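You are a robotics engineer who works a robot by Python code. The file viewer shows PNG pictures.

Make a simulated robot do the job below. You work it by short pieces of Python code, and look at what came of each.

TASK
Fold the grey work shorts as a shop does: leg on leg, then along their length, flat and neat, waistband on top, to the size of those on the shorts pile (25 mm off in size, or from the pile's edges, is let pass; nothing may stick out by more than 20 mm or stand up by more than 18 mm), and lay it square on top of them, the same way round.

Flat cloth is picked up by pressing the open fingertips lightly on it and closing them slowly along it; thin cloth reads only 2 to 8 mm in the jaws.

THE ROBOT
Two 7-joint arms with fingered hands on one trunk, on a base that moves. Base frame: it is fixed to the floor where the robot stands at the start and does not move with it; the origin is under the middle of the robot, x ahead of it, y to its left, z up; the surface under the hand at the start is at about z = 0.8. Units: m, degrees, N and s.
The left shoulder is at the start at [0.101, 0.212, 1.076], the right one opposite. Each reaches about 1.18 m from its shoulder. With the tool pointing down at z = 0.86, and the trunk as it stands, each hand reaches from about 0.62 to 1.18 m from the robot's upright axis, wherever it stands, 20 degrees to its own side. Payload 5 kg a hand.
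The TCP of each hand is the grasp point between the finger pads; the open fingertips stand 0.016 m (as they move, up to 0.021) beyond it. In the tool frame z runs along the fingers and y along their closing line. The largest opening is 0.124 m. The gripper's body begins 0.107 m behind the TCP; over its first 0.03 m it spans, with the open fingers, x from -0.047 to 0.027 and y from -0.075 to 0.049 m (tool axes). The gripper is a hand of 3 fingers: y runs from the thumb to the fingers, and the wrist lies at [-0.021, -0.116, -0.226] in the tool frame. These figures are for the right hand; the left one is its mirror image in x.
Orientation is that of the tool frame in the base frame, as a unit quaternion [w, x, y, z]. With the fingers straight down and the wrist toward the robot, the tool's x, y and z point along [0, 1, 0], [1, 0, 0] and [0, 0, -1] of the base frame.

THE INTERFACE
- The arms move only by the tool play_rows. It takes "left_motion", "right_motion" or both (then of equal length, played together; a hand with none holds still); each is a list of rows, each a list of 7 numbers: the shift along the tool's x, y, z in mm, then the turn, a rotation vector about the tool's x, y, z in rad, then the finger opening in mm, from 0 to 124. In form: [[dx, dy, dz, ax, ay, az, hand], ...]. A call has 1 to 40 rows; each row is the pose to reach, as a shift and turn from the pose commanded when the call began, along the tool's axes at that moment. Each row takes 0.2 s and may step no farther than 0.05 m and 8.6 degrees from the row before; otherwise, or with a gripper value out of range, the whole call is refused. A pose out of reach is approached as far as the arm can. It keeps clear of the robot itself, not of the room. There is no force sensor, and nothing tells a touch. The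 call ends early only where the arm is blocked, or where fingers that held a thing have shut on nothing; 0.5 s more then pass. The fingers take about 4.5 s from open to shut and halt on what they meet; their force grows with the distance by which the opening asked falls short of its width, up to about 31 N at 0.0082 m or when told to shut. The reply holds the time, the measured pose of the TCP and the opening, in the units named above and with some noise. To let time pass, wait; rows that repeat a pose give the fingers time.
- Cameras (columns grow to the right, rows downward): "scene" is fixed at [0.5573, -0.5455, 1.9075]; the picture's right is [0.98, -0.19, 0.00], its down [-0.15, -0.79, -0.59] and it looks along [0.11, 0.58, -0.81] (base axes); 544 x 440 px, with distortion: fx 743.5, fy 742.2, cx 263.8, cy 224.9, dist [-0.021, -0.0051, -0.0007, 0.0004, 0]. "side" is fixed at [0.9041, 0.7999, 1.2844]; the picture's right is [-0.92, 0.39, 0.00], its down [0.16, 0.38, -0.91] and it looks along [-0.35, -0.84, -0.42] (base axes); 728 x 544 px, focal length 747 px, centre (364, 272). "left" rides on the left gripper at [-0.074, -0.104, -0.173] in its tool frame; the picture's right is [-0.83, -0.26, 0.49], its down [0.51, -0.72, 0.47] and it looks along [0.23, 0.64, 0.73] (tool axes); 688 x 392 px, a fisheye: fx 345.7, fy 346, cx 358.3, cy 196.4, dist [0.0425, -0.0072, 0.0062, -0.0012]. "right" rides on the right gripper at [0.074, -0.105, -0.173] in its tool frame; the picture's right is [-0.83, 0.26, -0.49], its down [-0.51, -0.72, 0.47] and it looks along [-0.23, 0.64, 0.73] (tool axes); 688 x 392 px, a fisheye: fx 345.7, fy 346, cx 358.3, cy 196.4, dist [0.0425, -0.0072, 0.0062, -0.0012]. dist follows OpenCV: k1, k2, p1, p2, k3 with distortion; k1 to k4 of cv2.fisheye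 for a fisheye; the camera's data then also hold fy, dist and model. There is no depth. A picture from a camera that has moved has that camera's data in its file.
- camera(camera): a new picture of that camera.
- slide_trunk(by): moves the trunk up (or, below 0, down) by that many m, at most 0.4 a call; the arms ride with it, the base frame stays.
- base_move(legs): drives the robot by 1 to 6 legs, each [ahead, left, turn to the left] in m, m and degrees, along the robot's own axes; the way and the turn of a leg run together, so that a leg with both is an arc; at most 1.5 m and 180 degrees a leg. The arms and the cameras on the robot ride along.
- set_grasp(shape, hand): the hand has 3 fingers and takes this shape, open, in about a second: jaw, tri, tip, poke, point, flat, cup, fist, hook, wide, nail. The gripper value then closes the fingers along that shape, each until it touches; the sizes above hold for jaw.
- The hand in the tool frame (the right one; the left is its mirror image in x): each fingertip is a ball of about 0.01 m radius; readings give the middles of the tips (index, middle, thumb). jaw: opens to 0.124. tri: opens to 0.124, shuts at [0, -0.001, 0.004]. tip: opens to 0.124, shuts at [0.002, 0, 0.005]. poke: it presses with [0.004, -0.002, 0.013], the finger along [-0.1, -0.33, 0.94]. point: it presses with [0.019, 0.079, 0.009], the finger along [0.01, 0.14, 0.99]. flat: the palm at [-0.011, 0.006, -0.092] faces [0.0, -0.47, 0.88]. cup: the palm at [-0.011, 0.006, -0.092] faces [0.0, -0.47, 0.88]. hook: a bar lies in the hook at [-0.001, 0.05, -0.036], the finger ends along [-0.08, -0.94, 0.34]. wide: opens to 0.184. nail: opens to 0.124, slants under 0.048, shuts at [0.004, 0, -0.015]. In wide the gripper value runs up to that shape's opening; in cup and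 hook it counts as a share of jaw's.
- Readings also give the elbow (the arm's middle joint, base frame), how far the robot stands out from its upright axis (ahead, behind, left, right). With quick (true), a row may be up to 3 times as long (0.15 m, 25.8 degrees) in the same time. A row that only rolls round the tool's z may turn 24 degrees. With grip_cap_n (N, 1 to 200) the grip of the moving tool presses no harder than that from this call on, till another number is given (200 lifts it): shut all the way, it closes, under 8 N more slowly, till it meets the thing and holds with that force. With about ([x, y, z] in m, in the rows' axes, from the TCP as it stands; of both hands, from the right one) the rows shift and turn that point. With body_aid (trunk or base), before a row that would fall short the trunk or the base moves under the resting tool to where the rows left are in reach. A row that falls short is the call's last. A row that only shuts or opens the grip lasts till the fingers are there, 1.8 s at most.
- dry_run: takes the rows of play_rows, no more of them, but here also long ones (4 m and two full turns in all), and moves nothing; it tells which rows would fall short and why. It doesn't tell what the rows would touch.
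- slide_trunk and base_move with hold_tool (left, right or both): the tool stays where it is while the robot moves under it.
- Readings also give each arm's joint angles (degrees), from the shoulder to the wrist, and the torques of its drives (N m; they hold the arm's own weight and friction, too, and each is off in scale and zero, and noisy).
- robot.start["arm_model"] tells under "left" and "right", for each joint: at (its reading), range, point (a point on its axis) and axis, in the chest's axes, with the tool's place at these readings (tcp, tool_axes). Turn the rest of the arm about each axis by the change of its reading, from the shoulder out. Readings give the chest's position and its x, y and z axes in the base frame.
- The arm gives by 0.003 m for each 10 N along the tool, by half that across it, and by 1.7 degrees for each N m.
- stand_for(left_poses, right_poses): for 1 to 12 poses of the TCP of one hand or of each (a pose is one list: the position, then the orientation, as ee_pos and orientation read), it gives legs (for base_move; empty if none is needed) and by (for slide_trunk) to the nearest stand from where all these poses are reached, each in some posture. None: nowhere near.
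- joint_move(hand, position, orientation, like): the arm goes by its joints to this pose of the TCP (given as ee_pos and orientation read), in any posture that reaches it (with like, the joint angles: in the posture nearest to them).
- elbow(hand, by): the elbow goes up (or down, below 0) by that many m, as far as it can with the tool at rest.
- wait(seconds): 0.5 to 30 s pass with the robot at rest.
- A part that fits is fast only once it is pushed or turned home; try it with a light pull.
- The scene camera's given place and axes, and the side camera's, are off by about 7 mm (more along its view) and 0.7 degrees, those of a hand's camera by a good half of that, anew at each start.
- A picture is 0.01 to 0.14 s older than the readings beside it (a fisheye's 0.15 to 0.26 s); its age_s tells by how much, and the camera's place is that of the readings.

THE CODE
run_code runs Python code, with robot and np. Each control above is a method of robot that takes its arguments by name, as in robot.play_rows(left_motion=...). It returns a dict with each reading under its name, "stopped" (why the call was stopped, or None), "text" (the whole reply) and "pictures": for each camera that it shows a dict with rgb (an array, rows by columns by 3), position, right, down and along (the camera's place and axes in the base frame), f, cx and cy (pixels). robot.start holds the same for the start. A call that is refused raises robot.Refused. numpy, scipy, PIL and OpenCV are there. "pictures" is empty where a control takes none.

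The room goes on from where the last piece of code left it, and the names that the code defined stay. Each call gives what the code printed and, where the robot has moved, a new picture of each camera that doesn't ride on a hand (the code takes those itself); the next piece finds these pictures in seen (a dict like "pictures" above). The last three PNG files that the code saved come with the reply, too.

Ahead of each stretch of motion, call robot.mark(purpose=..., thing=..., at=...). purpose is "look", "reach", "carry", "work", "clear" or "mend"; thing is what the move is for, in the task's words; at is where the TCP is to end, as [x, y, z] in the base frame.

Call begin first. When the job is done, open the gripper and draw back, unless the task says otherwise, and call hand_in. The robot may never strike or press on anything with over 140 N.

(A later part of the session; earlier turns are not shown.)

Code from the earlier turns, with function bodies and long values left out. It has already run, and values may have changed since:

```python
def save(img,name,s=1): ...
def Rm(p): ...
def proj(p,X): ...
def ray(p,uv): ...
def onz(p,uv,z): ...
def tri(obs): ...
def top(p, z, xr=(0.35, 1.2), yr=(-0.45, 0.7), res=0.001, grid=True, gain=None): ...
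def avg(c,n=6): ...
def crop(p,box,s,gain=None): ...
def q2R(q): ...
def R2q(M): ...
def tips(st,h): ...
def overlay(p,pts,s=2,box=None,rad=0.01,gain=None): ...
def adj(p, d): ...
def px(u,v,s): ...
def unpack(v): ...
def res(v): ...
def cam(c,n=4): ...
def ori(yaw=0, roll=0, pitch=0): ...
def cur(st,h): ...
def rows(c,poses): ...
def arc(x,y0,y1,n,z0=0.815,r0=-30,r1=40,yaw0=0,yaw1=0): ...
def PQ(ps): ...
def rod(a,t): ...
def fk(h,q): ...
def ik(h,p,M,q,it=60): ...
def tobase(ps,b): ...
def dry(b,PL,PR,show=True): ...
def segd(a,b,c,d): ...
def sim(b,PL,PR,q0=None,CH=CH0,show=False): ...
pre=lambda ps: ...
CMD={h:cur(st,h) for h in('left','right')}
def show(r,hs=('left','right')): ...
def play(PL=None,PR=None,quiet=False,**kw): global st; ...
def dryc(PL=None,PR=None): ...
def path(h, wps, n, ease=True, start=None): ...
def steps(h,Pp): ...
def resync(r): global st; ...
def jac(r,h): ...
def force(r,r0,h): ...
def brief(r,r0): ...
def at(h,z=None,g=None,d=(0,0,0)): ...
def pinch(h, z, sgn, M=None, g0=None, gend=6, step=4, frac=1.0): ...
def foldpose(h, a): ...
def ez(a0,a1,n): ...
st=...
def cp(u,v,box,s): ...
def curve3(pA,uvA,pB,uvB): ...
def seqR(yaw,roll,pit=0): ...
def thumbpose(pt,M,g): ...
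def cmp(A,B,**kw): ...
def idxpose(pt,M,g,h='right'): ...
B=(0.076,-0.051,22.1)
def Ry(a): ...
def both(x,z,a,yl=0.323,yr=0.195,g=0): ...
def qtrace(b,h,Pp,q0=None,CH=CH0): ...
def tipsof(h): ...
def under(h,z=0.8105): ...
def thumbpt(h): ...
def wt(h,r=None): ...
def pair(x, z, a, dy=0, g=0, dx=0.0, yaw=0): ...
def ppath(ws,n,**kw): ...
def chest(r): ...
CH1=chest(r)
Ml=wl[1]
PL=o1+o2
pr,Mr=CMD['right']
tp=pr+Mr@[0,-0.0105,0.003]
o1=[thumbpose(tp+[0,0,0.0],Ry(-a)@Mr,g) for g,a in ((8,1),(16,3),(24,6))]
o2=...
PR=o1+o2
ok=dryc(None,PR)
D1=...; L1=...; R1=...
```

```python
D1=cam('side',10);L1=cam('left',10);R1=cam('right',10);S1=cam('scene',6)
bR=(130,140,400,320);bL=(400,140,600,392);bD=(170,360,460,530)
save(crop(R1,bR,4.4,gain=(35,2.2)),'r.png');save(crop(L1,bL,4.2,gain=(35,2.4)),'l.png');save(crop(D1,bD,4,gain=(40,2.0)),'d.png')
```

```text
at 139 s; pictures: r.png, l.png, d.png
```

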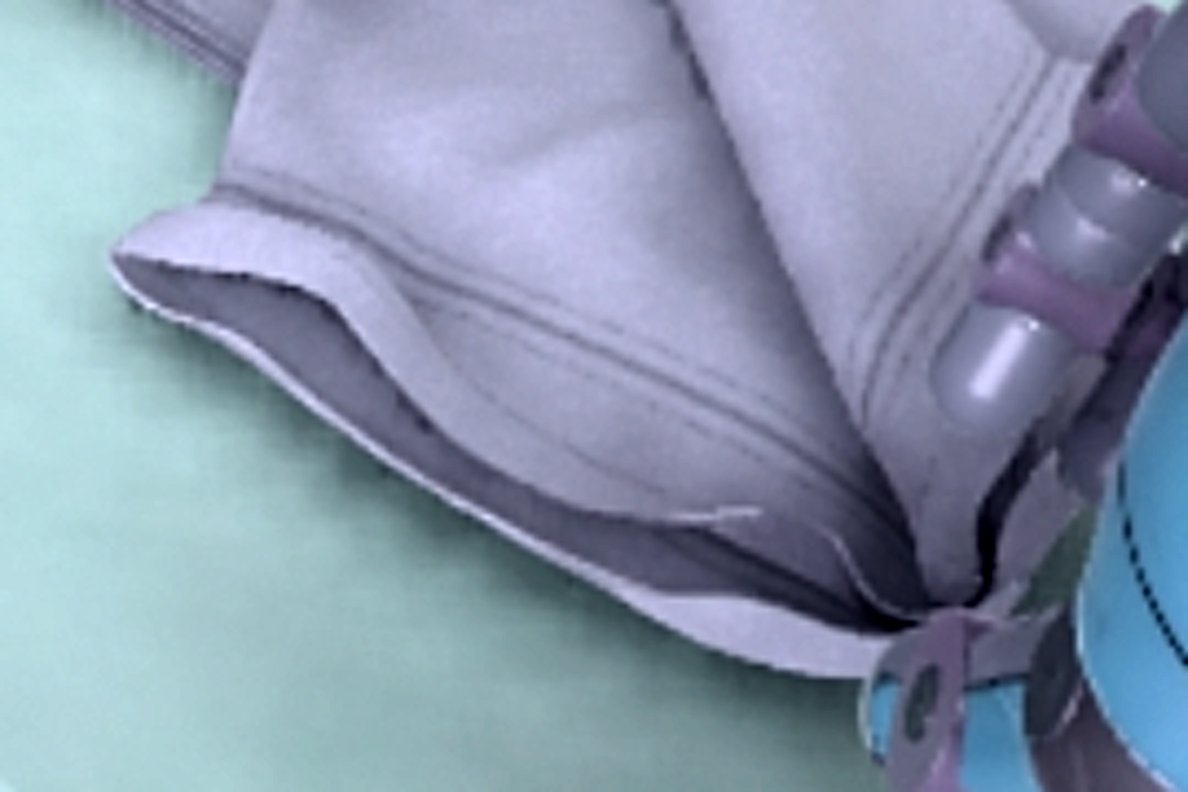

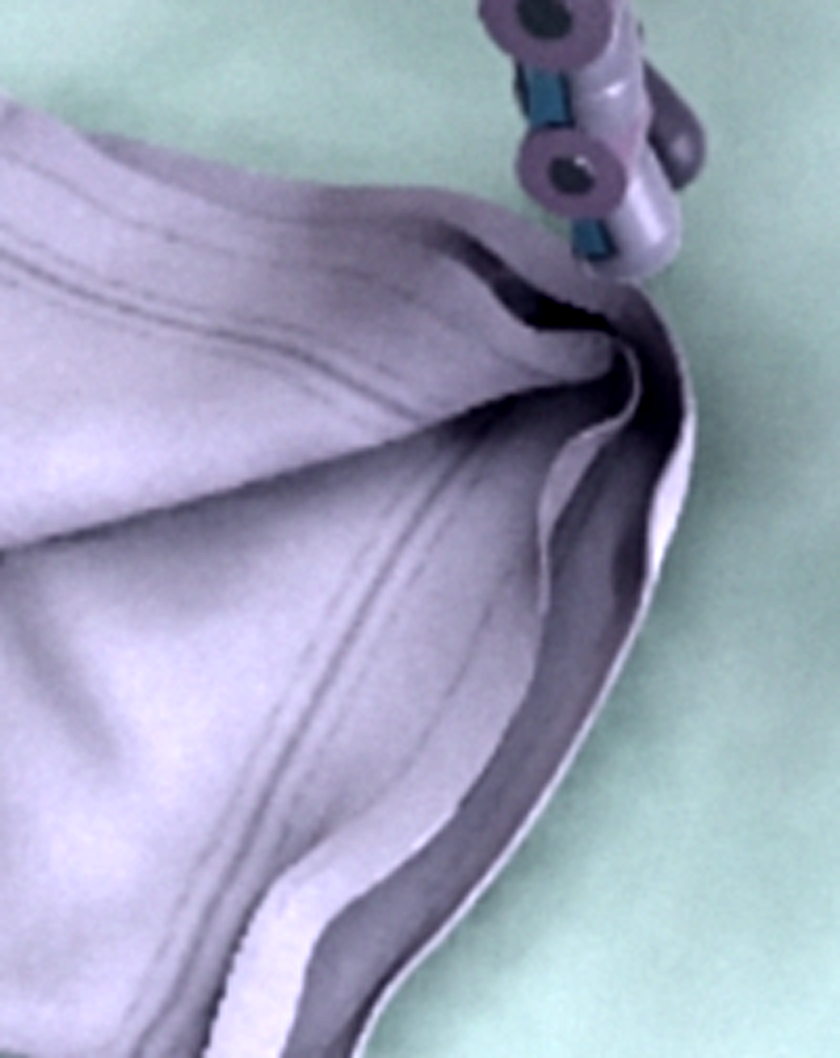

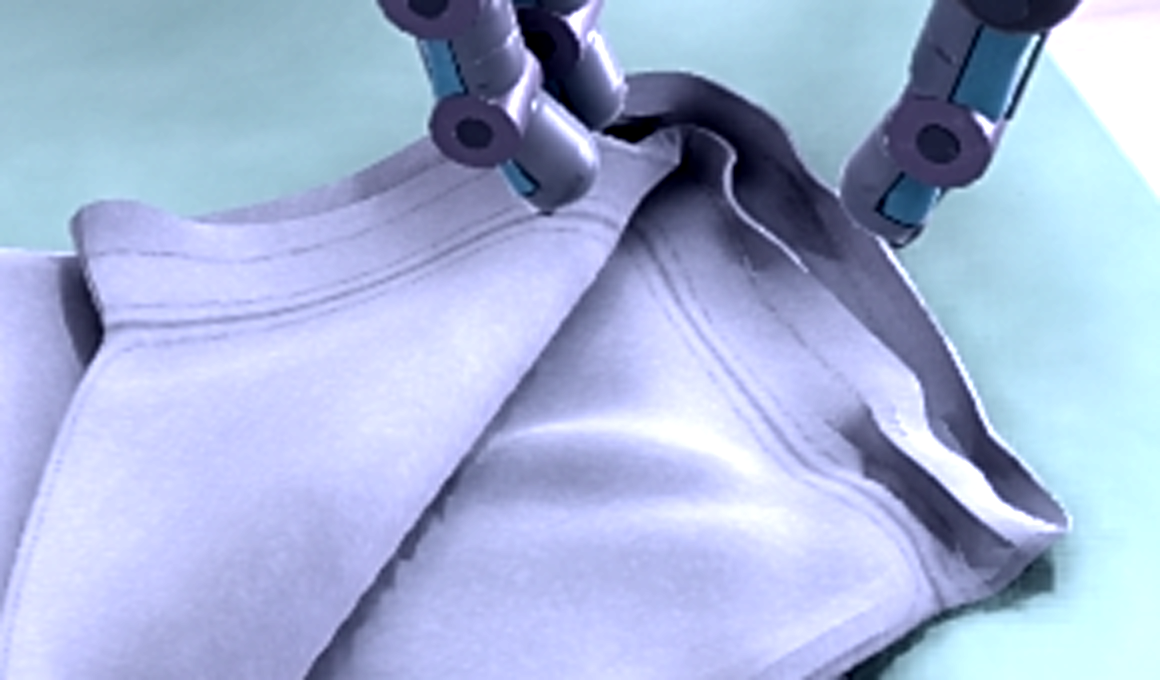

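```python
r_=lambda u,v:cp(u,v,bR,4.4); l_=lambda u,v:cp(u,v,bL,4.2); d_=lambda u,v:cp(u,v,bD,4)
print('corner',tri([(R1,r_(112,258)),(D1,d_(1068,522))]))
print('seam end',tri([(R1,r_(215,187)),(D1,d_(940,605))]))
outerD=[d_(*p) for p in [(1068,522),(1040,480),(992,430),(945,335),(895,255),(835,200),(780,120),(700,75),(630,75)]]
outerR=[r_(*p) for p in [(112,258),(140,300),(220,335),(350,430),(500,520),(650,595),(750,600),(880,635)]]
print('outer edge\n',curve3(R1,outerR,D1,outerD))
innerD=[d_(*p) for p in [(1068,522),(1020,510),(935,435),(915,385),(810,272),(735,205),(730,150),(680,128)]]
innerR=[r_(*p) for p in [(112,258),(220,272),(320,295),(420,410),(520,480),(650,520),(750,512),(830,540),(880,605)]]
print('inner edge\n',curve3(R1,innerR,D1,innerD))
seamD=[d_(*p) for p in [(940,605),(915,540),(870,490),(810,470),(720,355),(640,240)]]
seamR=[r_(*p) for p in [(215,187),(330,220),(420,270),(600,350),(780,440),(880,510)]]
print('seam\n',curve3(R1,seamR,D1,seamD))
print('ridge',tri([(L1,l_(275,880)),(D1,d_(875,410))]))
print('nose A',tri([(L1,l_(618,340)),(D1,d_(680,128))]))
Lf=lambda u,v:px(u,v,1.4)
print('C',tri([(L1,Lf(562,228)),(D1,d_(78,212))]),'C seam',tri([(L1,Lf(545,270)),(D1,d_(106,328)),(R1,r_(1050,55))]))
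save(np.hstack([top(R1,0.81,(0.58,0.92),(0.1,0.48),0.0006,gain=(35,2.0)),top(D1,0.81,(0.58,0.92),(0.06,0.41),0.0006,gain=(50,1.8))]),'t.png')
```

```text
corner (array([0.6221396 , 0.3090943 , 0.81075145]), [array([ 0.4, -0.1]), array([0.4, 0.1])])
seam end (array([0.6572335 , 0.31296174, 0.80121195]), [array([0.1, 0. ]), array([0.1, 0. ])])
outer edge
 [[0.622 0.309 0.811 0.001]
 [0.62  0.3   0.807 0.   ]
 [0.622 0.281 0.81  0.   ]
 [0.621 0.248 0.811 0.   ]
 [0.619 0.214 0.814 0.   ]
 [0.622 0.184 0.815 0.   ]
 [0.627 0.168 0.822 0.   ]
 [0.631 0.146 0.827 0.   ]]
inner edge
 [[0.622 0.309 0.811 0.001]
 [0.633 0.291 0.811 0.   ]
 [0.64  0.27  0.815 0.   ]
 [0.634 0.241 0.809 0.   ]
 [0.635 0.218 0.806 0.   ]
 [0.64  0.193 0.809 0.   ]
 [0.648 0.177 0.816 0.   ]
 [0.648 0.162 0.821 0.   ]
 [0.643 0.148 0.818 0.   ]]
seam
 [[0.657 0.313 0.801 0.   ]
 [0.66  0.284 0.81  0.   ]
 [0.666 0.264 0.804 0.   ]
 [0.672 0.223 0.806 0.   ]
 [0.675 0.181 0.807 0.   ]
 [0.674 0.157 0.804 0.001]]
ridge (array([0.65294414, 0.27180289, 0.82372828]), [array([-0.8, -3.4]), array([2.5, 1.3])])
nose A (array([0.65358661, 0.13757241, 0.82206584]), [array([-0.2, -1. ]), array([0.6, 0.6])])
C (array([0.81984602, 0.14592589, 0.84510531]), [array([ 0., -0.]), array([-0.,  0.])]) C seam (array([0.81918428, 0.17707544, 0.82847347]), [array([ 0.5, -0.6]), array([1.2, 2.1]), array([ 1.1, -1.1])])
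at 139 s; pictures: t.png
```

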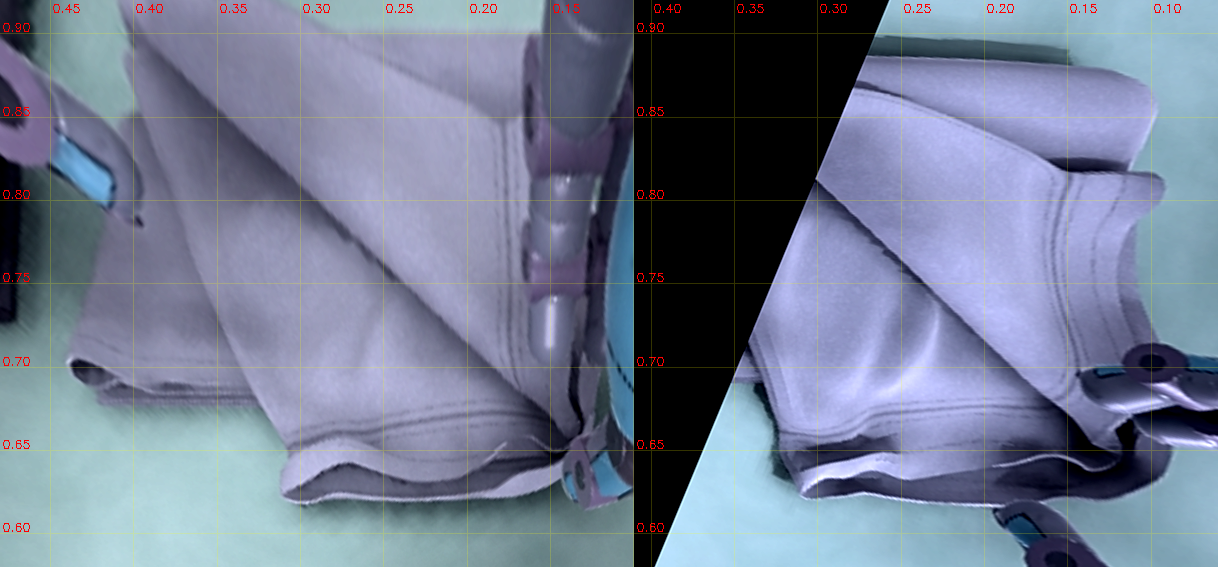

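```python
def two(Pf,Pt,roll=0,h='left'):
    # pose from the wanted ball centres: fingers (mean of the two) and thumb
    Pf=np.array(Pf,float);Pt=np.array(Pt,float);d=Pf-Pt;Ld=np.linalg.norm(d)
    g=max(0,(Ld-0.021)*1000);yaw=np.degrees(np.arctan2(d[1],d[0]))
    pit=np.degrees(np.arcsin(d[2]/Ld)+np.arcsin(0.0015/Ld))
    M=ori(yaw,roll,pit)
    return (Pt-M@[0,-(g/2000+0.0105),0.0032],M,float(g))
u=np.array([np.cos(np.radians(-18)),np.sin(np.radians(-18)),0])
Pf=np.array([0.702,0.263,0.8145]);Pt0=Pf-u*0.031;Pt0[2]=0.8115
p0=two(Pf,Pt0);print(p0[0],p0[2],p0[1][:,1])
robot.mark(purpose='mend',thing='turned-up waistband of the grey work shorts',at=[round(float(a),3) for a in p0[0]])
up=lambda p,d:(p[0]+[0,0,d],p[1],p[2])
PL=path('left',[up(p0,0.05),up(p0,0.012)],8)+[up(p0,0.005),p0]
PR=path('right',[((0.64,0.08,0.92),ori(20,-8,8),35),((0.76,0.02,0.93),ori(38,-5,5),40)],10)
print(steps('left',PL),steps('right',PR),sim(B,PL,PR,CH=CH1))
r0=st
if dryc(PL,PR):
    r=play(PL,PR);print(wt('left'))
    _=cam('left',1)
    R1=cam('right',4);L1=cam('left',4)
    save(np.vstack([crop(L1,(0,0,688,392),1.4,gain=(30,1.6)),crop(R1,(0,0,688,392),1.4,gain=(30,1.6))]),'l.png')
    D1=cam('side',8);save(crop(D1,(120,330,480,544),3.2,gain=(40,1.9)),'d.png')
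```

```text
[0.6867341  0.26796019 0.81691135] 10.144823004794825 [ 0.94112346 -0.30578955  0.14415056]
(np.float64(0.016), np.float64(4.0)) (np.float64(0.027), np.float64(3.9)) Lerr 0.000 Lmarg 23 Rerr 0.019 Rmarg 2 dist 0.18
dry: every row is in reach
t 141.6 stopped None base [0.0758, -0.0513, 22.1] chest [0.1346, -0.0249, 1.1992]
left [0.6862 0.2673 0.8201] err mm [-0.5 -0.7  3.2] deg [-0.2 -0.1 -0.2] open 0.0106 elbow [0.2029, 0.6051, 1.013]
   tips [[-0.0076, 0.0132, 0.0036], [0.0155, 0.0136, 0.0049], [-0.0006, -0.015, 0.003]] q [86.6, 50.4, -70.3, 118.7, 46.8, -52.5, 30.5] tau [29.64, 11.47, 16.16, 3.94, -0.19, 0.59, -0.27]
right [0.7601 0.0194 0.9302] err mm [ 0.1 -0.6  0.2] deg [-0.1 -0.2  0.2] open 0.0393 elbow [0.5979, -0.5139, 1.2611]
   tips [[0.009, 0.0293, 0.0056], [-0.0163, 0.0284, 0.0048], [0.0, -0.03, 0.0029]] q [142.8, 63.5, -122.4, 128.4, -127.4, 46.2, -112.7] tau [37.38, -2.19, 15.95, -0.48, -0.65, -0.04, -0.05]
[[0.6967297  0.2558338  0.81848393]
 [0.70449998 0.2775925  0.81720254]
 [0.67232821 0.27121657 0.81494306]]
at 142 s; pictures: scene, side, l.png, d.png
```

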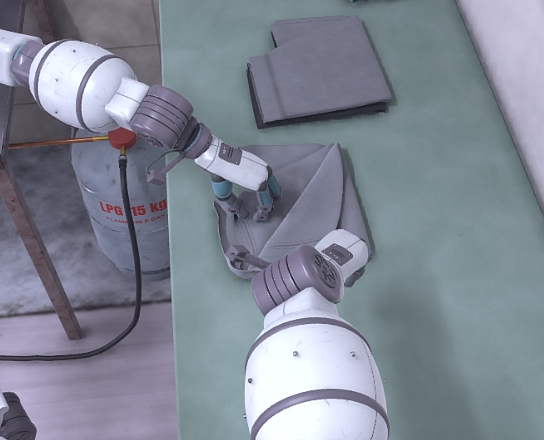

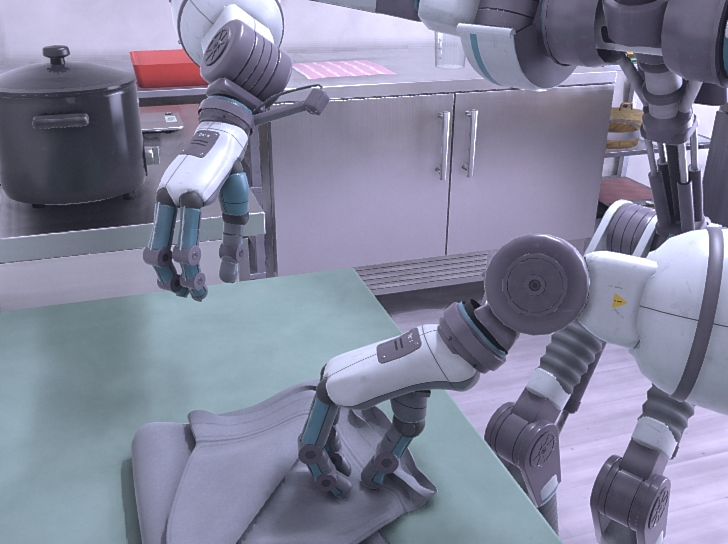

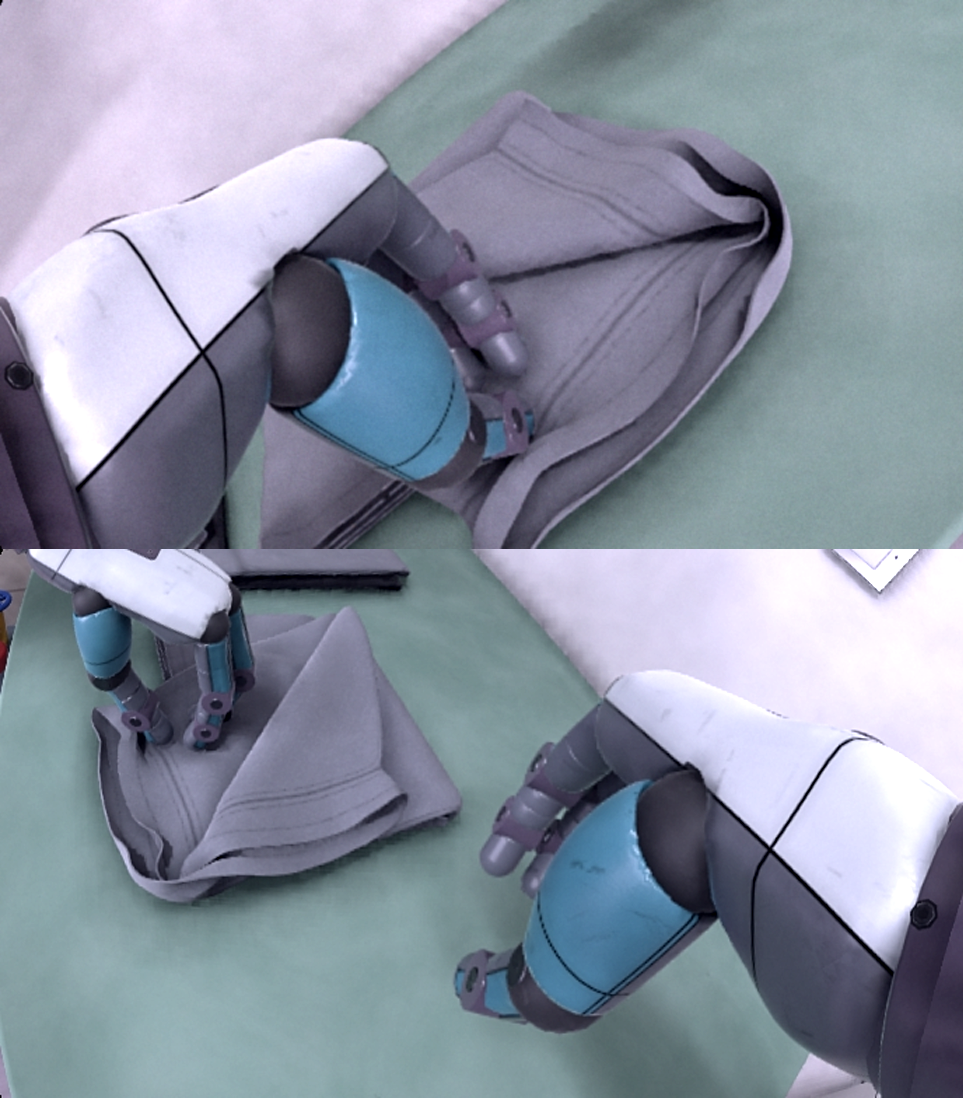

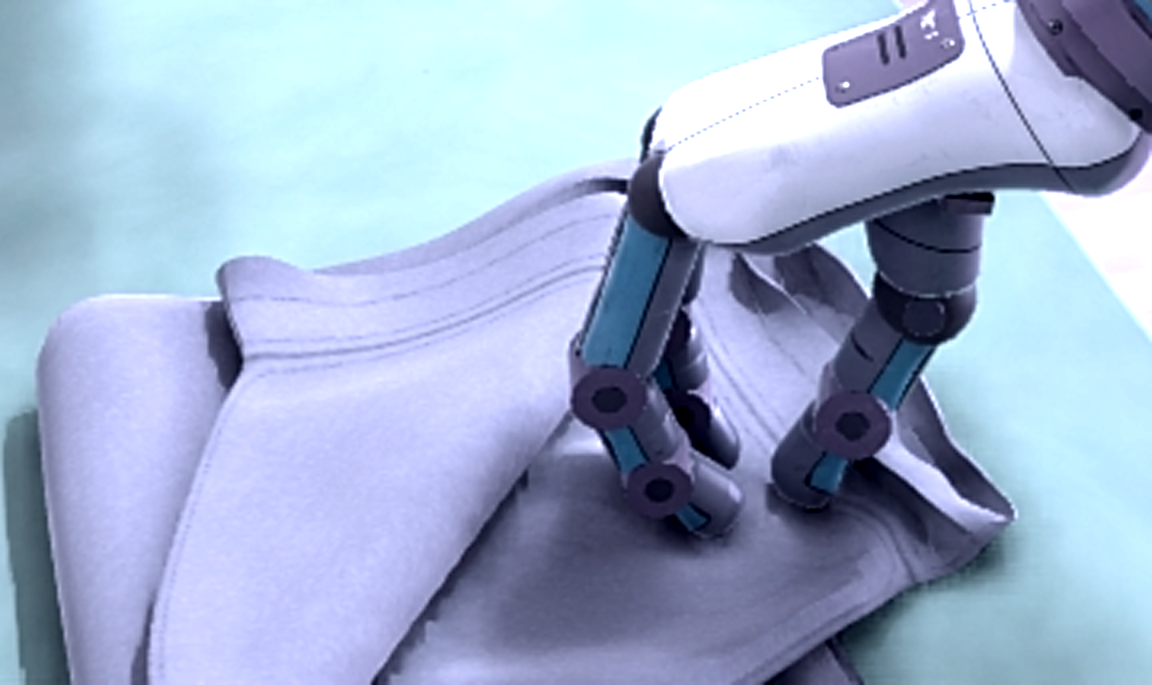

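```python
PL=[]
for s in np.linspace(0.036,0.104,12):
    Pt=Pf-u*s;Pt[2]=0.8102
    PL.append(two(Pf,Pt))
pe=PL[-1];print(pe[0],pe[2])
PL+=[up(pe,0.008),up(pe,0.025)]
PL+=path('left',[((0.70,0.25,0.885),ori(-40,0,3),65),((0.77,0.19,0.895),ori(-62,0,0),45)],9,start=PL[-1])
print(steps('left',PL),sim(B,PL,[at('right')]*len(PL),CH=CH1))
if dryc(PL):
    r=play(PL)
    _=cam('left',1)
    R1=cam('right',6);L1=cam('left',4)
    save(np.vstack([crop(L1,(0,0,688,392),1.4,gain=(30,1.6)),crop(R1,(0,0,688,392),1.4,gain=(30,1.6))]),'l.png')
    D1=cam('side',8);save(crop(D1,(120,330,480,544),3.2,gain=(40,1.9)),'d.png')
    save(crop(R1,(40,20,360,280),3.6,gain=(35,2.2)),'r.png')
```

```text
[0.65234093 0.27913521 0.81629417] 83.08885627193717
(np.float64(0.024), np.float64(6.6)) Lerr 0.000 Lmarg 22 Rerr 0.000 Rmarg 16 dist 0.15
dry: every row is in reach
t 146.9 stopped None base [0.0758, -0.0513, 22.1] chest [0.1347, -0.0243, 1.1996]
left [0.7696 0.1894 0.897 ] err mm [-0.4 -0.6  2. ] deg [-0.2  0.2  0.2] open 0.0437 elbow [0.364, 0.537, 1.0609]
   tips [[-0.0091, 0.0304, 0.0058], [0.0147, 0.0327, 0.0053], [-0.0003, -0.0323, 0.0031]] q [101.5, 31.8, -71.3, 94.5, 90.8, -65.8, -27.2] tau [43.21, 4.28, 20.18, 3.36, 0.58, 1.1, -0.16]
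right [0.7596 0.0202 0.9307] err mm [-0.4  0.2  0.7] deg [-0.2 -0.3 -0. ] open 0.0393 elbow [0.598, -0.513, 1.2622]
   tips [[0.009, 0.0293, 0.0056], [-0.0163, 0.0284, 0.0048], [0.0, -0.03, 0.0029]] q [142.8, 63.5, -122.4, 128.5, -127.6, 46.3, -112.4] tau [36.22, -3.07, 15.0, 0.48, -0.75, -0.07, -0.16]
at 147 s; pictures: scene, side, l.png, d.png, r.png
```

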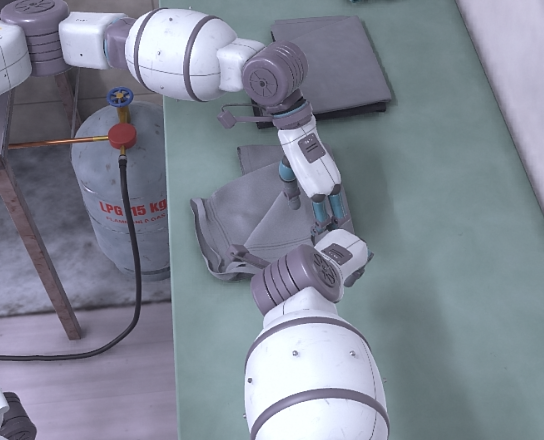

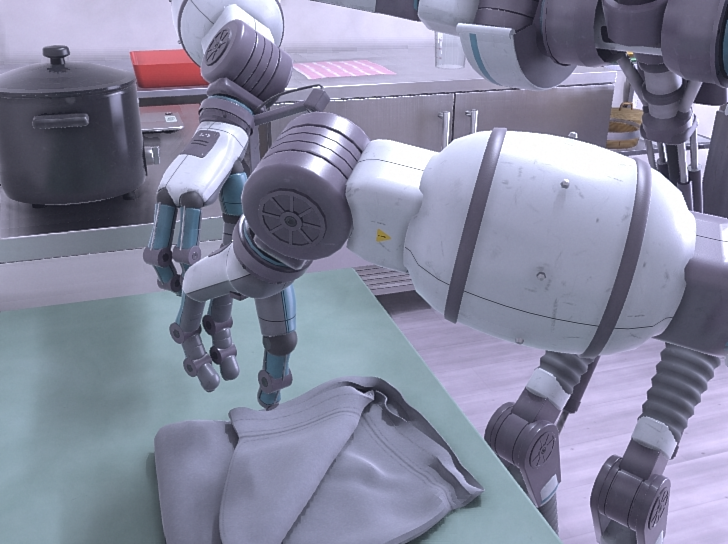

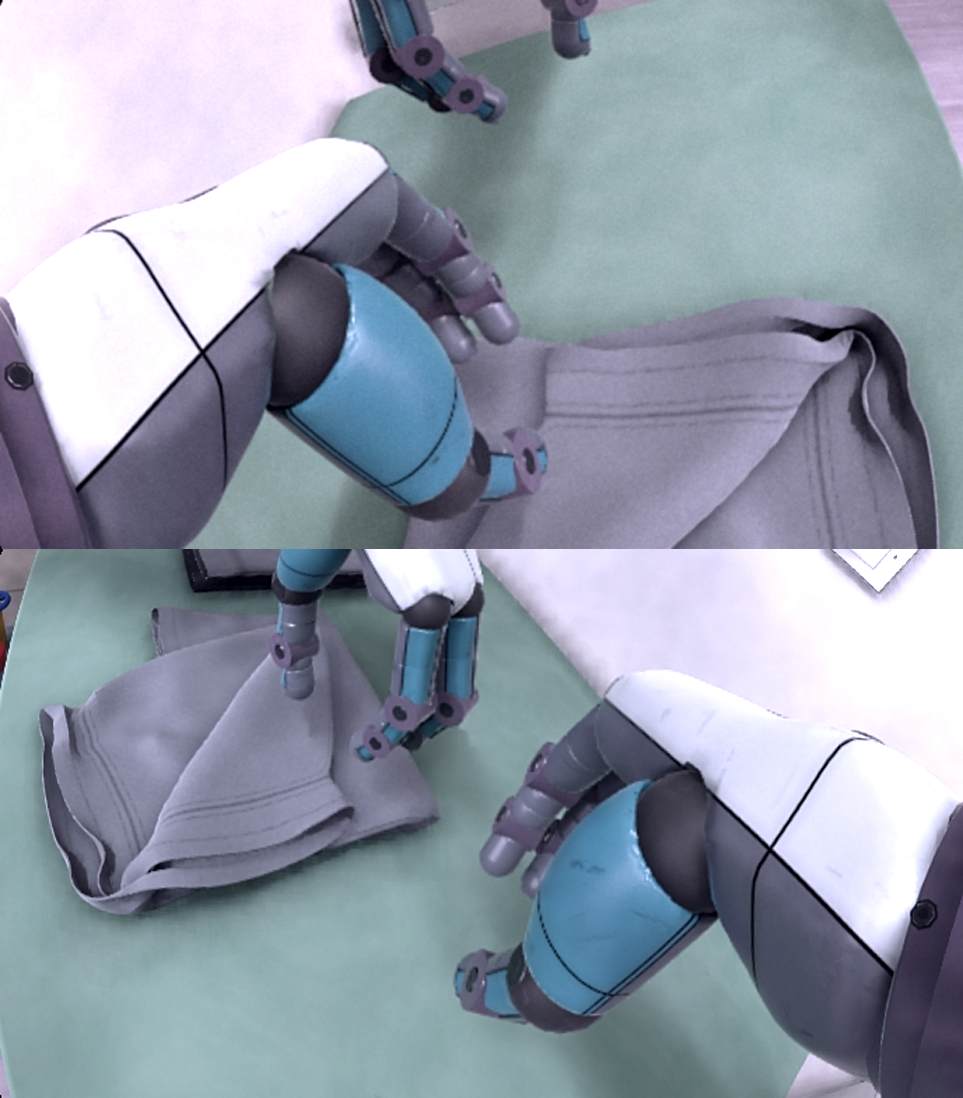

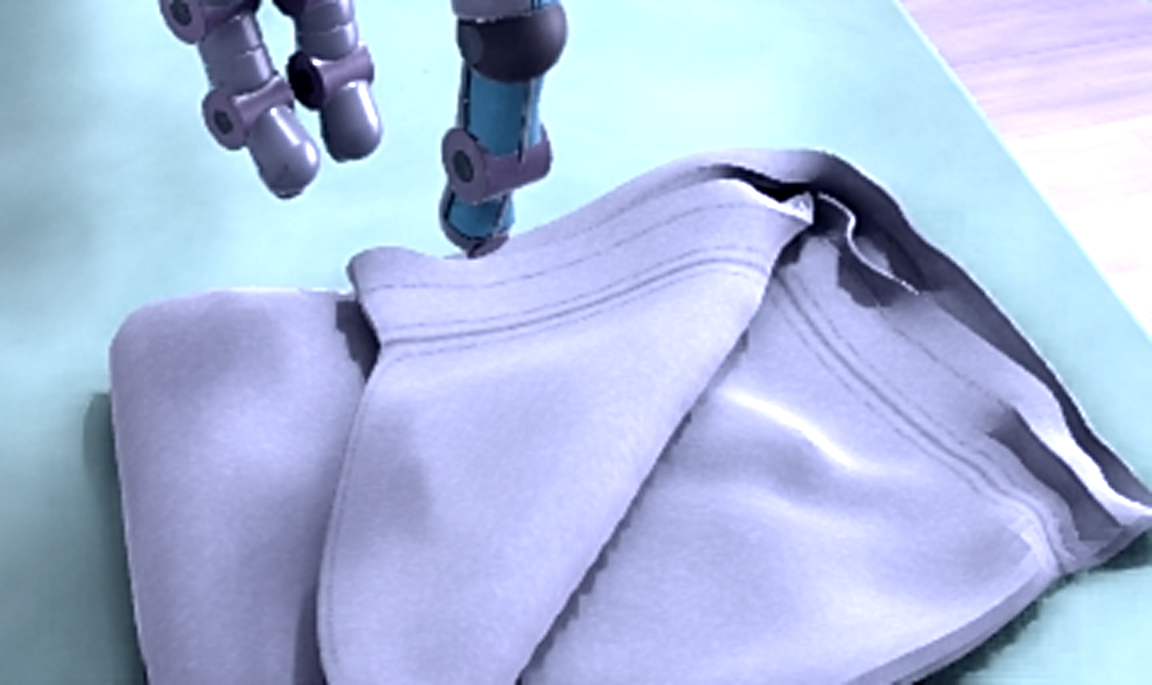

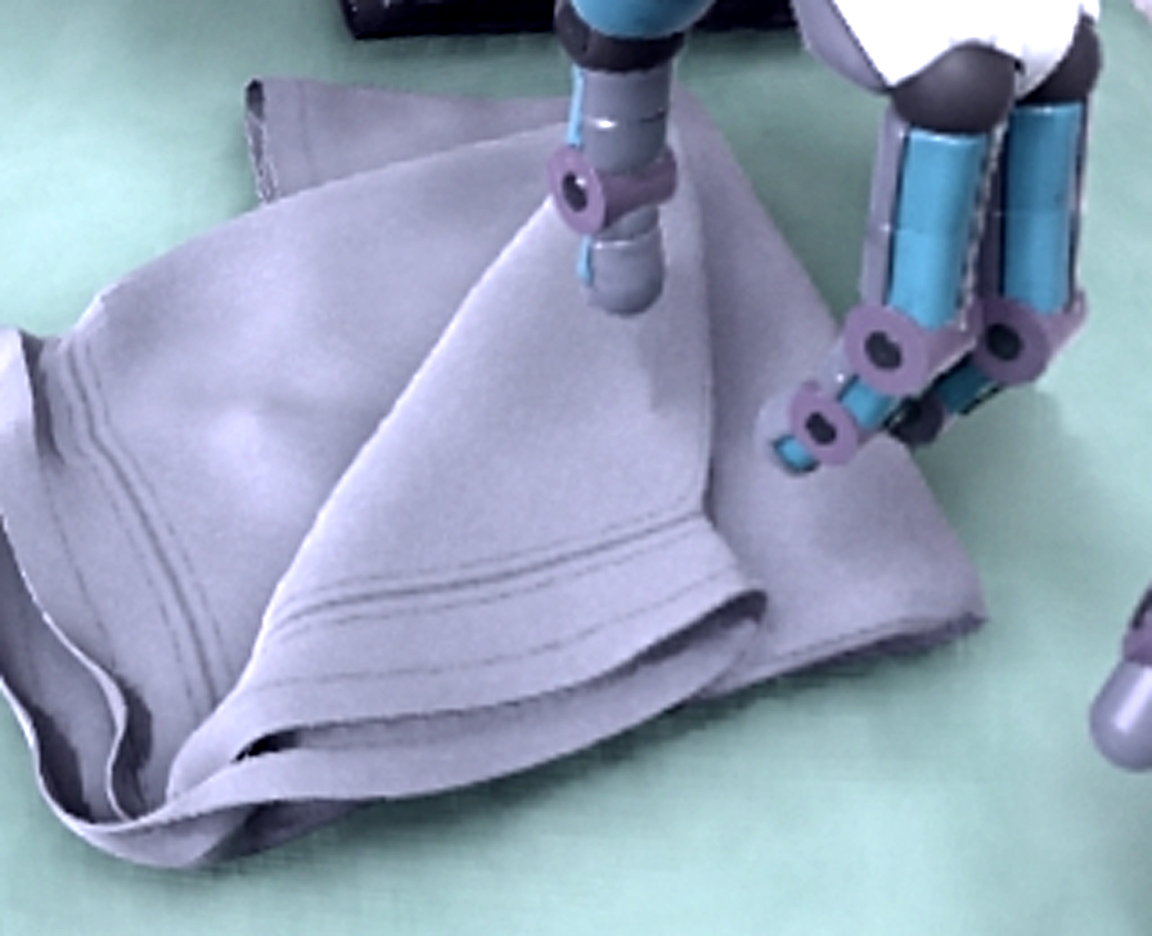

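```python
L1=cam('left',8);S1=cam('scene',8)
bR=(40,20,360,280);bD=(120,330,480,544);bL=(330,190,688,392)
r_=lambda u,v:cp(u,v,bR,3.6); d_=lambda u,v:cp(u,v,bD,3.2);Lf=lambda u,v:px(u,v,1.4)
print('C tip',tri([(R1,r_(765,597)),(D1,d_(350,265)),(L1,Lf(548,347))]))
print('C seam',tri([(R1,r_(703,515)),(D1,d_(380,345)),(L1,Lf(546,412))]))
upD=[d_(*p) for p in [(350,265),(375,248),(440,256),(520,255),(620,205),(720,180),(800,195)]]
upR=[r_(*p) for p in [(765,597),(720,598),(650,640),(580,680),(450,705),(300,725)]]
print('upper edge\n',curve3(R1,upR,D1,upD))
upL=[Lf(*p) for p in [(548,347),(580,343),(620,348),(680,343),(750,333),(800,333)]]
print('upper edge L\n',curve3(R1,upR,L1,upL))
loR=[r_(*p) for p in [(760,620),(700,635),(620,690),(540,730),(420,752),(280,765)]]
loL=[Lf(*p) for p in [(560,345),(610,338),(660,322),(720,305),(780,297),(850,305)]]
print('lower edge/outline\n',curve3(R1,loR,L1,loL))
print('nose right end',tri([(R1,r_(983,620)),(D1,d_(125,312))]),onz(R1,r_(985,628),0.803))
print('spine',[onz(R1,r_(*p),0.81).round(3) for p in [(960,635),(830,660),(710,695)]])
save(np.hstack([top(S1,0.81,(0.54,0.92),(0.1,0.48),0.00065,gain=(50,2.0)),top(D1,0.81,(0.54,0.92),(0.06,0.41),0.00065,gain=(50,1.8))]),'t.png')
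save(crop(L1,bL,3.2,gain=(35,2.4)),'l.png')
```

```text
C tip (array([0.77821455, 0.14889549, 0.83519636]), [array([ 2.2, -0.3]), array([2.1, 0.7]), array([-0.1, -0.4])])
C seam (array([0.77745777, 0.18477374, 0.8283648 ]), [array([ 2.3, -0.5]), array([2.4, 0.8]), array([ 0.1, -0.6])])
upper edge
 [[0.774 0.147 0.838 0.   ]
 [0.763 0.151 0.838 0.   ]
 [0.743 0.149 0.83  0.   ]
 [0.723 0.147 0.824 0.   ]
 [0.687 0.145 0.833 0.   ]
 [0.651 0.149 0.837 0.   ]]
upper edge L
 [[0.776 0.149 0.835 0.   ]
 [0.762 0.15  0.839 0.   ]
 [0.743 0.149 0.83  0.   ]
 [0.723 0.147 0.824 0.   ]
 [0.688 0.147 0.829 0.   ]
 [0.652 0.15  0.835 0.   ]]
lower edge/outline
 [[0.774 0.146 0.83  0.001]
 [0.756 0.145 0.832 0.   ]
 [0.73  0.139 0.827 0.   ]
 [0.707 0.134 0.829 0.   ]
 [0.676 0.133 0.838 0.   ]
 [0.644 0.137 0.844 0.   ]]
nose right end (array([0.84720134, 0.1293449 , 0.82229033]), [array([ 2.8, -0.5]), array([2.7, 1.1])]) [[0.85741808 0.13659158 0.803     ]]
spine [array([[0.842, 0.133, 0.81 ]]), array([[0.798, 0.138, 0.81 ]]), array([[0.76 , 0.139, 0.81 ]])]
at 147 s; pictures: t.png, l.png
```

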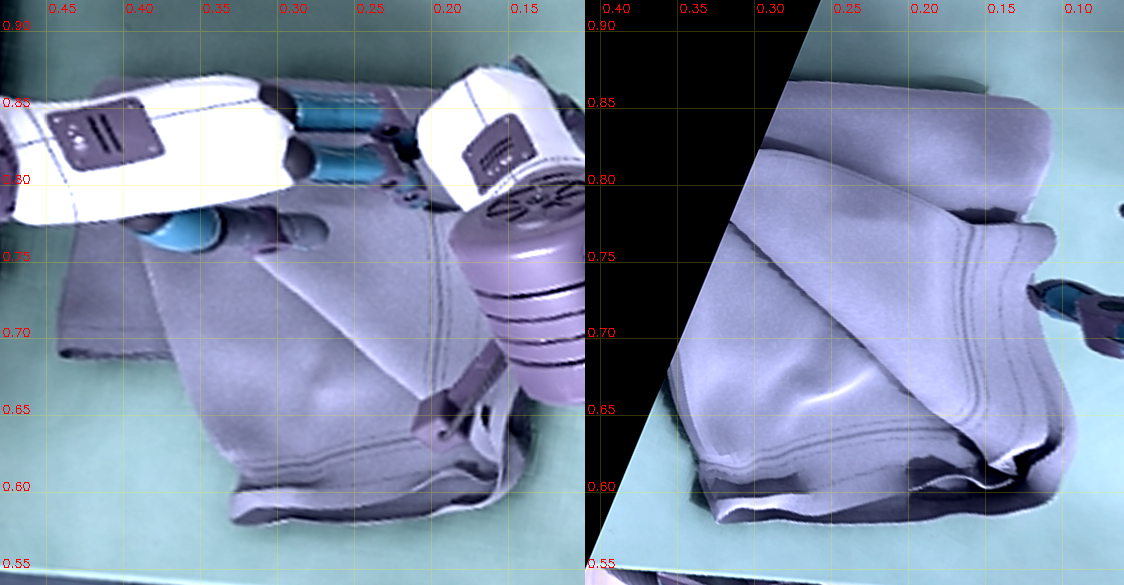

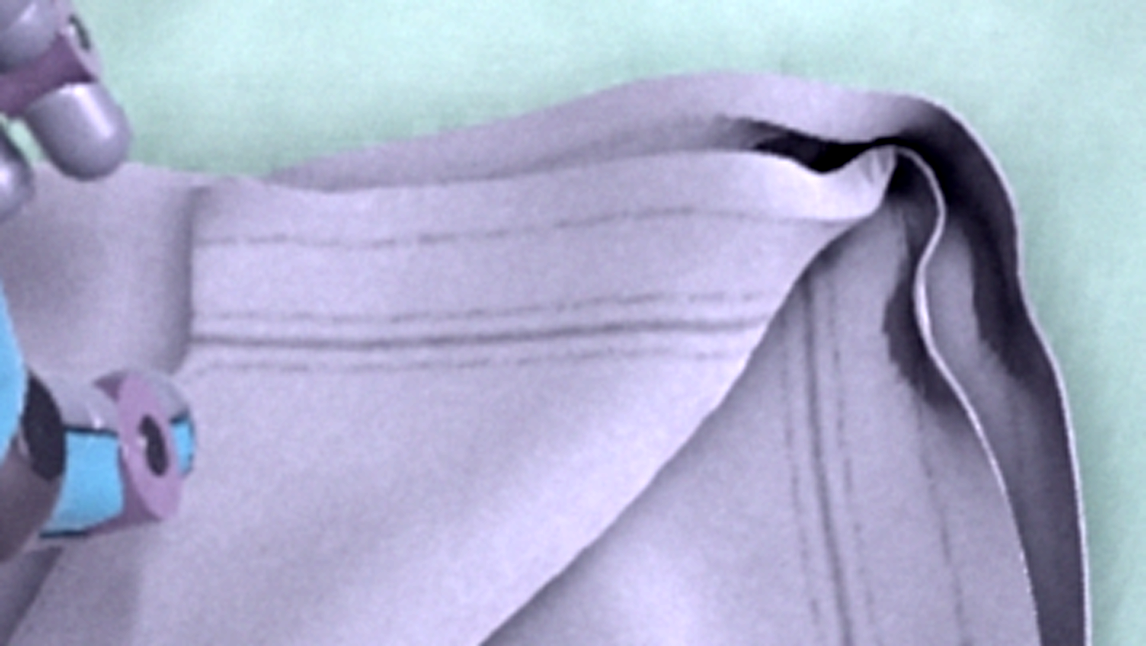

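```python
u=np.array([np.cos(np.radians(-75)),np.sin(np.radians(-75)),0])
Pt=np.array([0.758,0.192,0.8195]);Pf=Pt+u*0.074;Pf[2]=0.825
p0=two(Pf,Pt);print(p0[0],p0[2])
robot.mark(purpose='mend',thing='loose waist corner of the grey work shorts',at=[round(float(a),3) for a in p0[0]])
PL=path('left',[up(p0,0.035),up(p0,0.008)],5)+[p0]
print(steps('left',PL),sim(B,PL,[at('right')]*len(PL),CH=CH1))
if dryc(PL):
    r=play(PL);print(wt('left'))
    _=cam('left',1)
    R1=cam('right',6);L1=cam('left',4)
    D1=cam('side',8);save(crop(D1,(120,330,480,544),3.2,gain=(40,1.9)),'d.png')
    save(crop(R1,(100,80,360,280),4.2,gain=(35,2.2)),'r.png');save(crop(L1,(250,120,620,392),3,gain=(35,2.4)),'l.png')
```

```text
[0.76748189 0.15661311 0.82618313] 53.20411039827914
(np.float64(0.018), np.float64(5.1)) Lerr 0.000 Lmarg 46 Rerr 0.000 Rmarg 16 dist 0.13
dry: every row is in reach
t 148.6 stopped None base [0.0758, -0.0513, 22.1] chest [0.1342, -0.0243, 1.1997]
left [0.7669 0.1559 0.8293] err mm [-0.6 -0.7  3.1] deg [ 0.2  0.3 -0.2] open 0.0534 elbow [0.37, 0.511, 1.014]
   tips [[-0.0084, 0.0353, 0.0048], [0.0157, 0.0363, 0.0051], [-0.0008, -0.037, 0.0035]] q [95.6, 28.4, -71.1, 89.0, 97.5, -64.5, -46.7] tau [41.21, 4.03, 17.3, 4.1, 0.6, 0.5, -0.18]
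right [0.7593 0.0199 0.9309] err mm [-0.7 -0.1  0.9] deg [-0.2 -0.3 -0. ] open 0.0393 elbow [0.598, -0.513, 1.2622]
   tips [[0.009, 0.0293, 0.0056], [-0.0163, 0.0284, 0.0048], [0.0, -0.03, 0.0029]] q [142.7, 63.5, -122.4, 128.5, -127.7, 46.3, -112.4] tau [36.07, -3.59, 16.41, -0.06, -0.63, 0.06, -0.08]
[[0.76787919 0.1193449  0.82773289]
 [0.79143791 0.12452159 0.8274356 ]
 [0.7567554  0.19100678 0.82248155]]
at 150 s; pictures: scene, side, d.png, r.png, l.png
```

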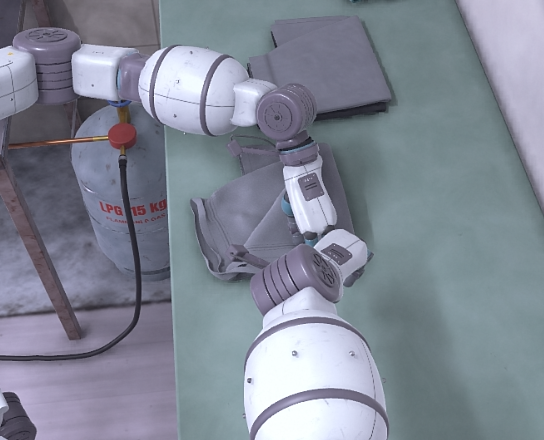

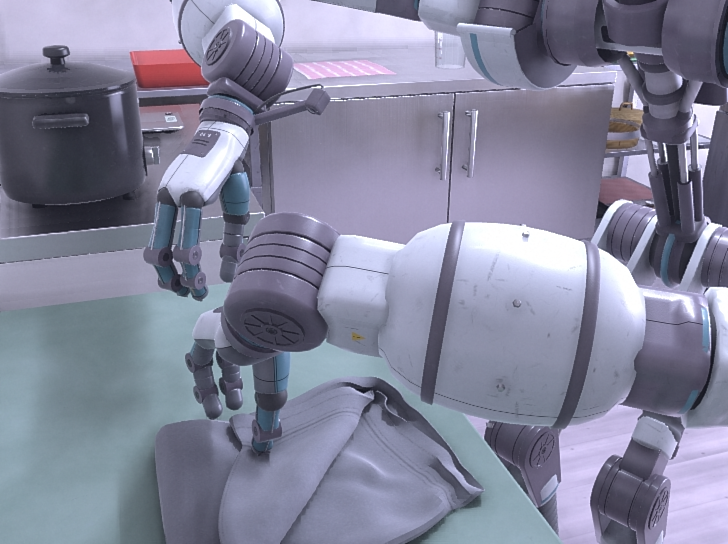

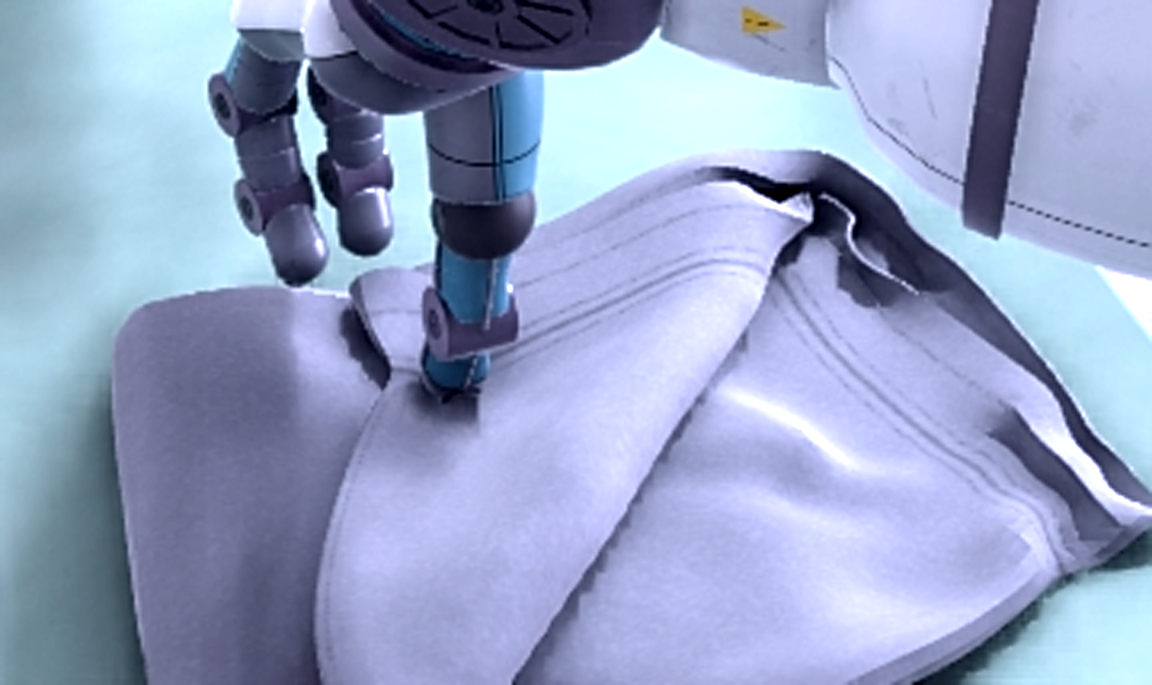

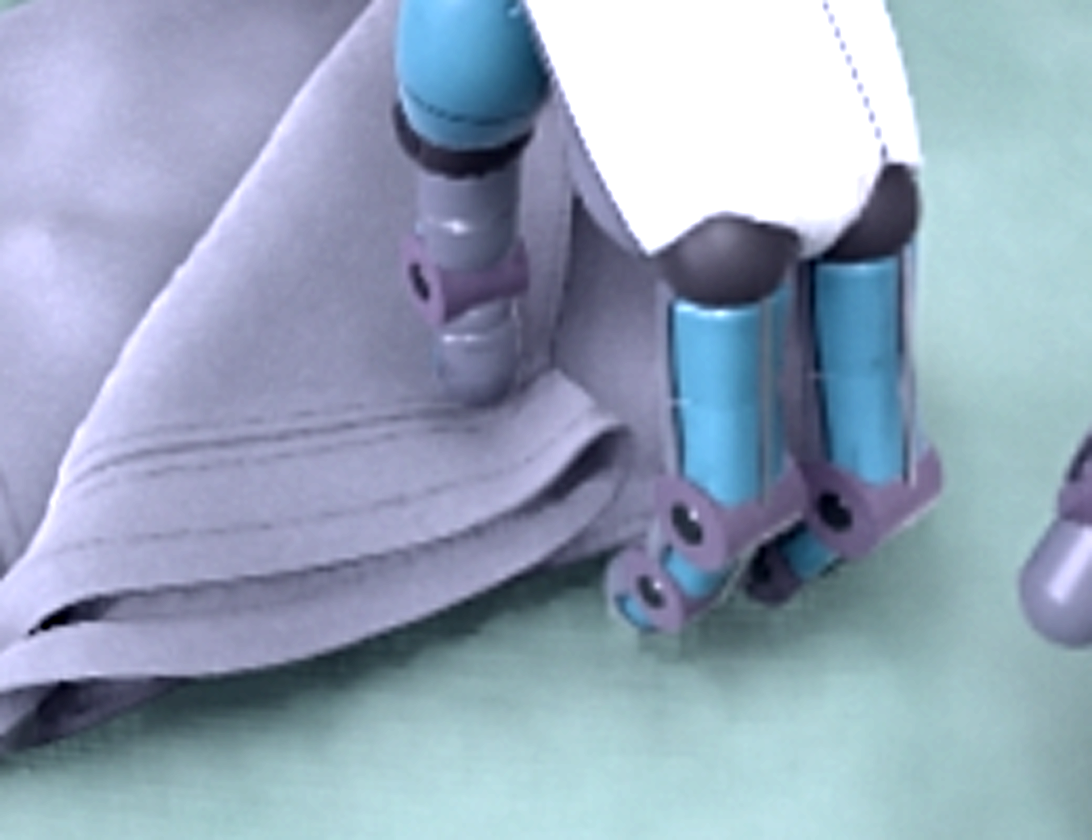

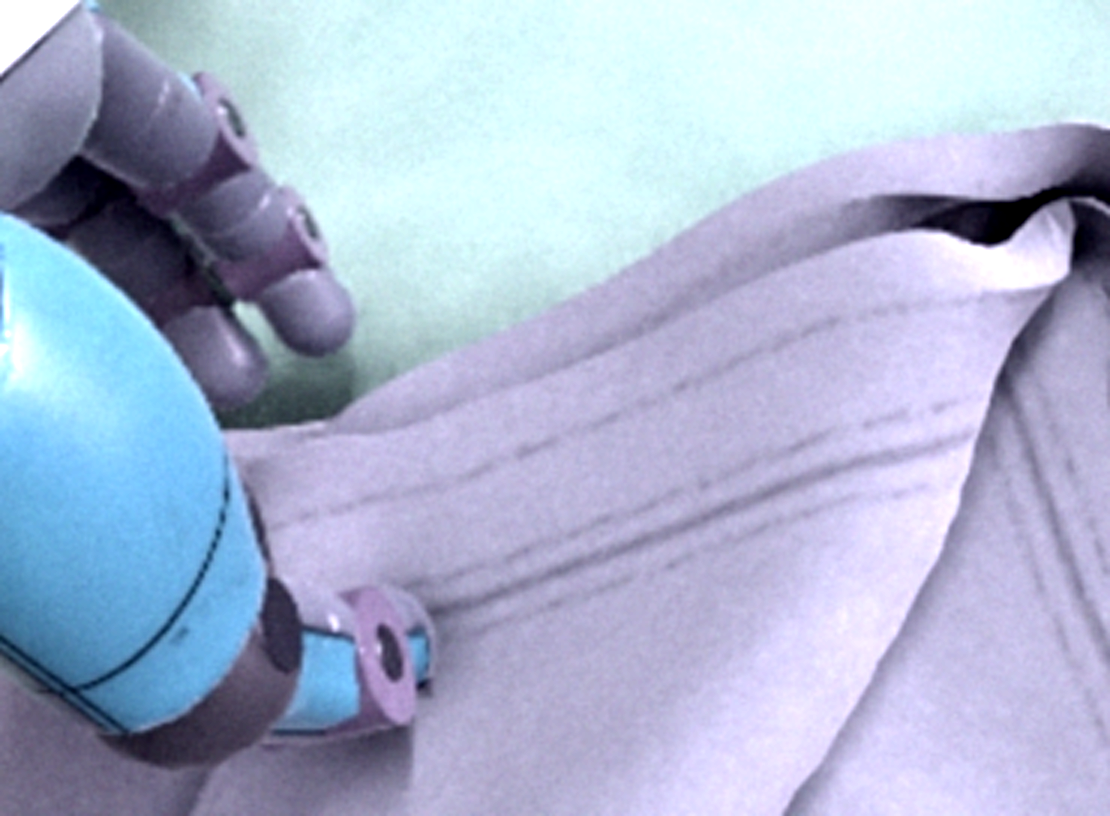

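```python
bR=(100,80,360,280);bL=(250,120,620,392)
r_=lambda u,v:cp(u,v,bR,4.2); l_=lambda u,v:cp(u,v,bL,3)
print('C tip',tri([(R1,r_(630,432)),(D1,d_(352,285))]))
print('C seam',tri([(R1,r_(556,370)),(D1,d_(388,375))]))
upR=[r_(*p) for p in [(630,432),(600,432),(560,470),(510,510),(420,550),(250,585)]]
upL=[l_(*p) for p in [(225,430),(290,428),(350,436),(420,425),(520,385),(700,305),(900,230)]]
print('upper\n',curve3(R1,upR,L1,upL))
loR=[r_(*p) for p in [(620,450),(570,490),(520,540),(440,585),(320,620),(150,640)]]
loL=[l_(*p) for p in [(300,430),(335,418),(400,378),(550,312),(700,222),(850,150)]]
print('lower\n',curve3(R1,loR,L1,loL))
print('fingers seen',tri([(R1,r_(645,590)),(L1,l_(312,312))]),wt('left')[0])
print([onz(R1,r_(590,555),z).round(3) for z in (0.802,0.81,0.82)],[onz(D1,d_(300,290),z).round(3) for z in (0.81,0.815,0.82,0.825)])
```

```text
C tip (array([0.77924061, 0.15454811, 0.83172247]), [array([ 2.2, -0.2]), array([2. , 0.4])])
C seam (array([0.77644879, 0.18606731, 0.81806492]), [array([ 1.9, -0.1]), array([1.9, 0.3])])
upper
 [[0.773 0.151 0.838 0.   ]
 [0.766 0.153 0.839 0.   ]
 [0.758 0.152 0.828 0.   ]
 [0.746 0.15  0.821 0.   ]
 [0.722 0.147 0.821 0.   ]
 [0.683 0.146 0.828 0.   ]]
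lower
 [[0.77  0.15  0.833 0.004]
 [0.758 0.146 0.829 0.   ]
 [0.743 0.139 0.825 0.   ]
 [0.722 0.135 0.823 0.   ]
 [0.693 0.133 0.829 0.   ]
 [0.658 0.134 0.839 0.   ]]
fingers seen (array([0.76573637, 0.11820498, 0.82663509]), [array([ 1.8, -1.2]), array([ 3. , -0.3])]) [0.76787919 0.1193449  0.82773289]
[array([[0.767, 0.143, 0.802]]), array([[0.763, 0.138, 0.81 ]]), array([[0.759, 0.133, 0.82 ]])] [array([[0.792, 0.119, 0.81 ]]), array([[0.793, 0.126, 0.815]]), array([[0.794, 0.133, 0.82 ]]), array([[0.796, 0.14 , 0.825]])]
at 150 s; pictures: none, as the robot has not moved
```

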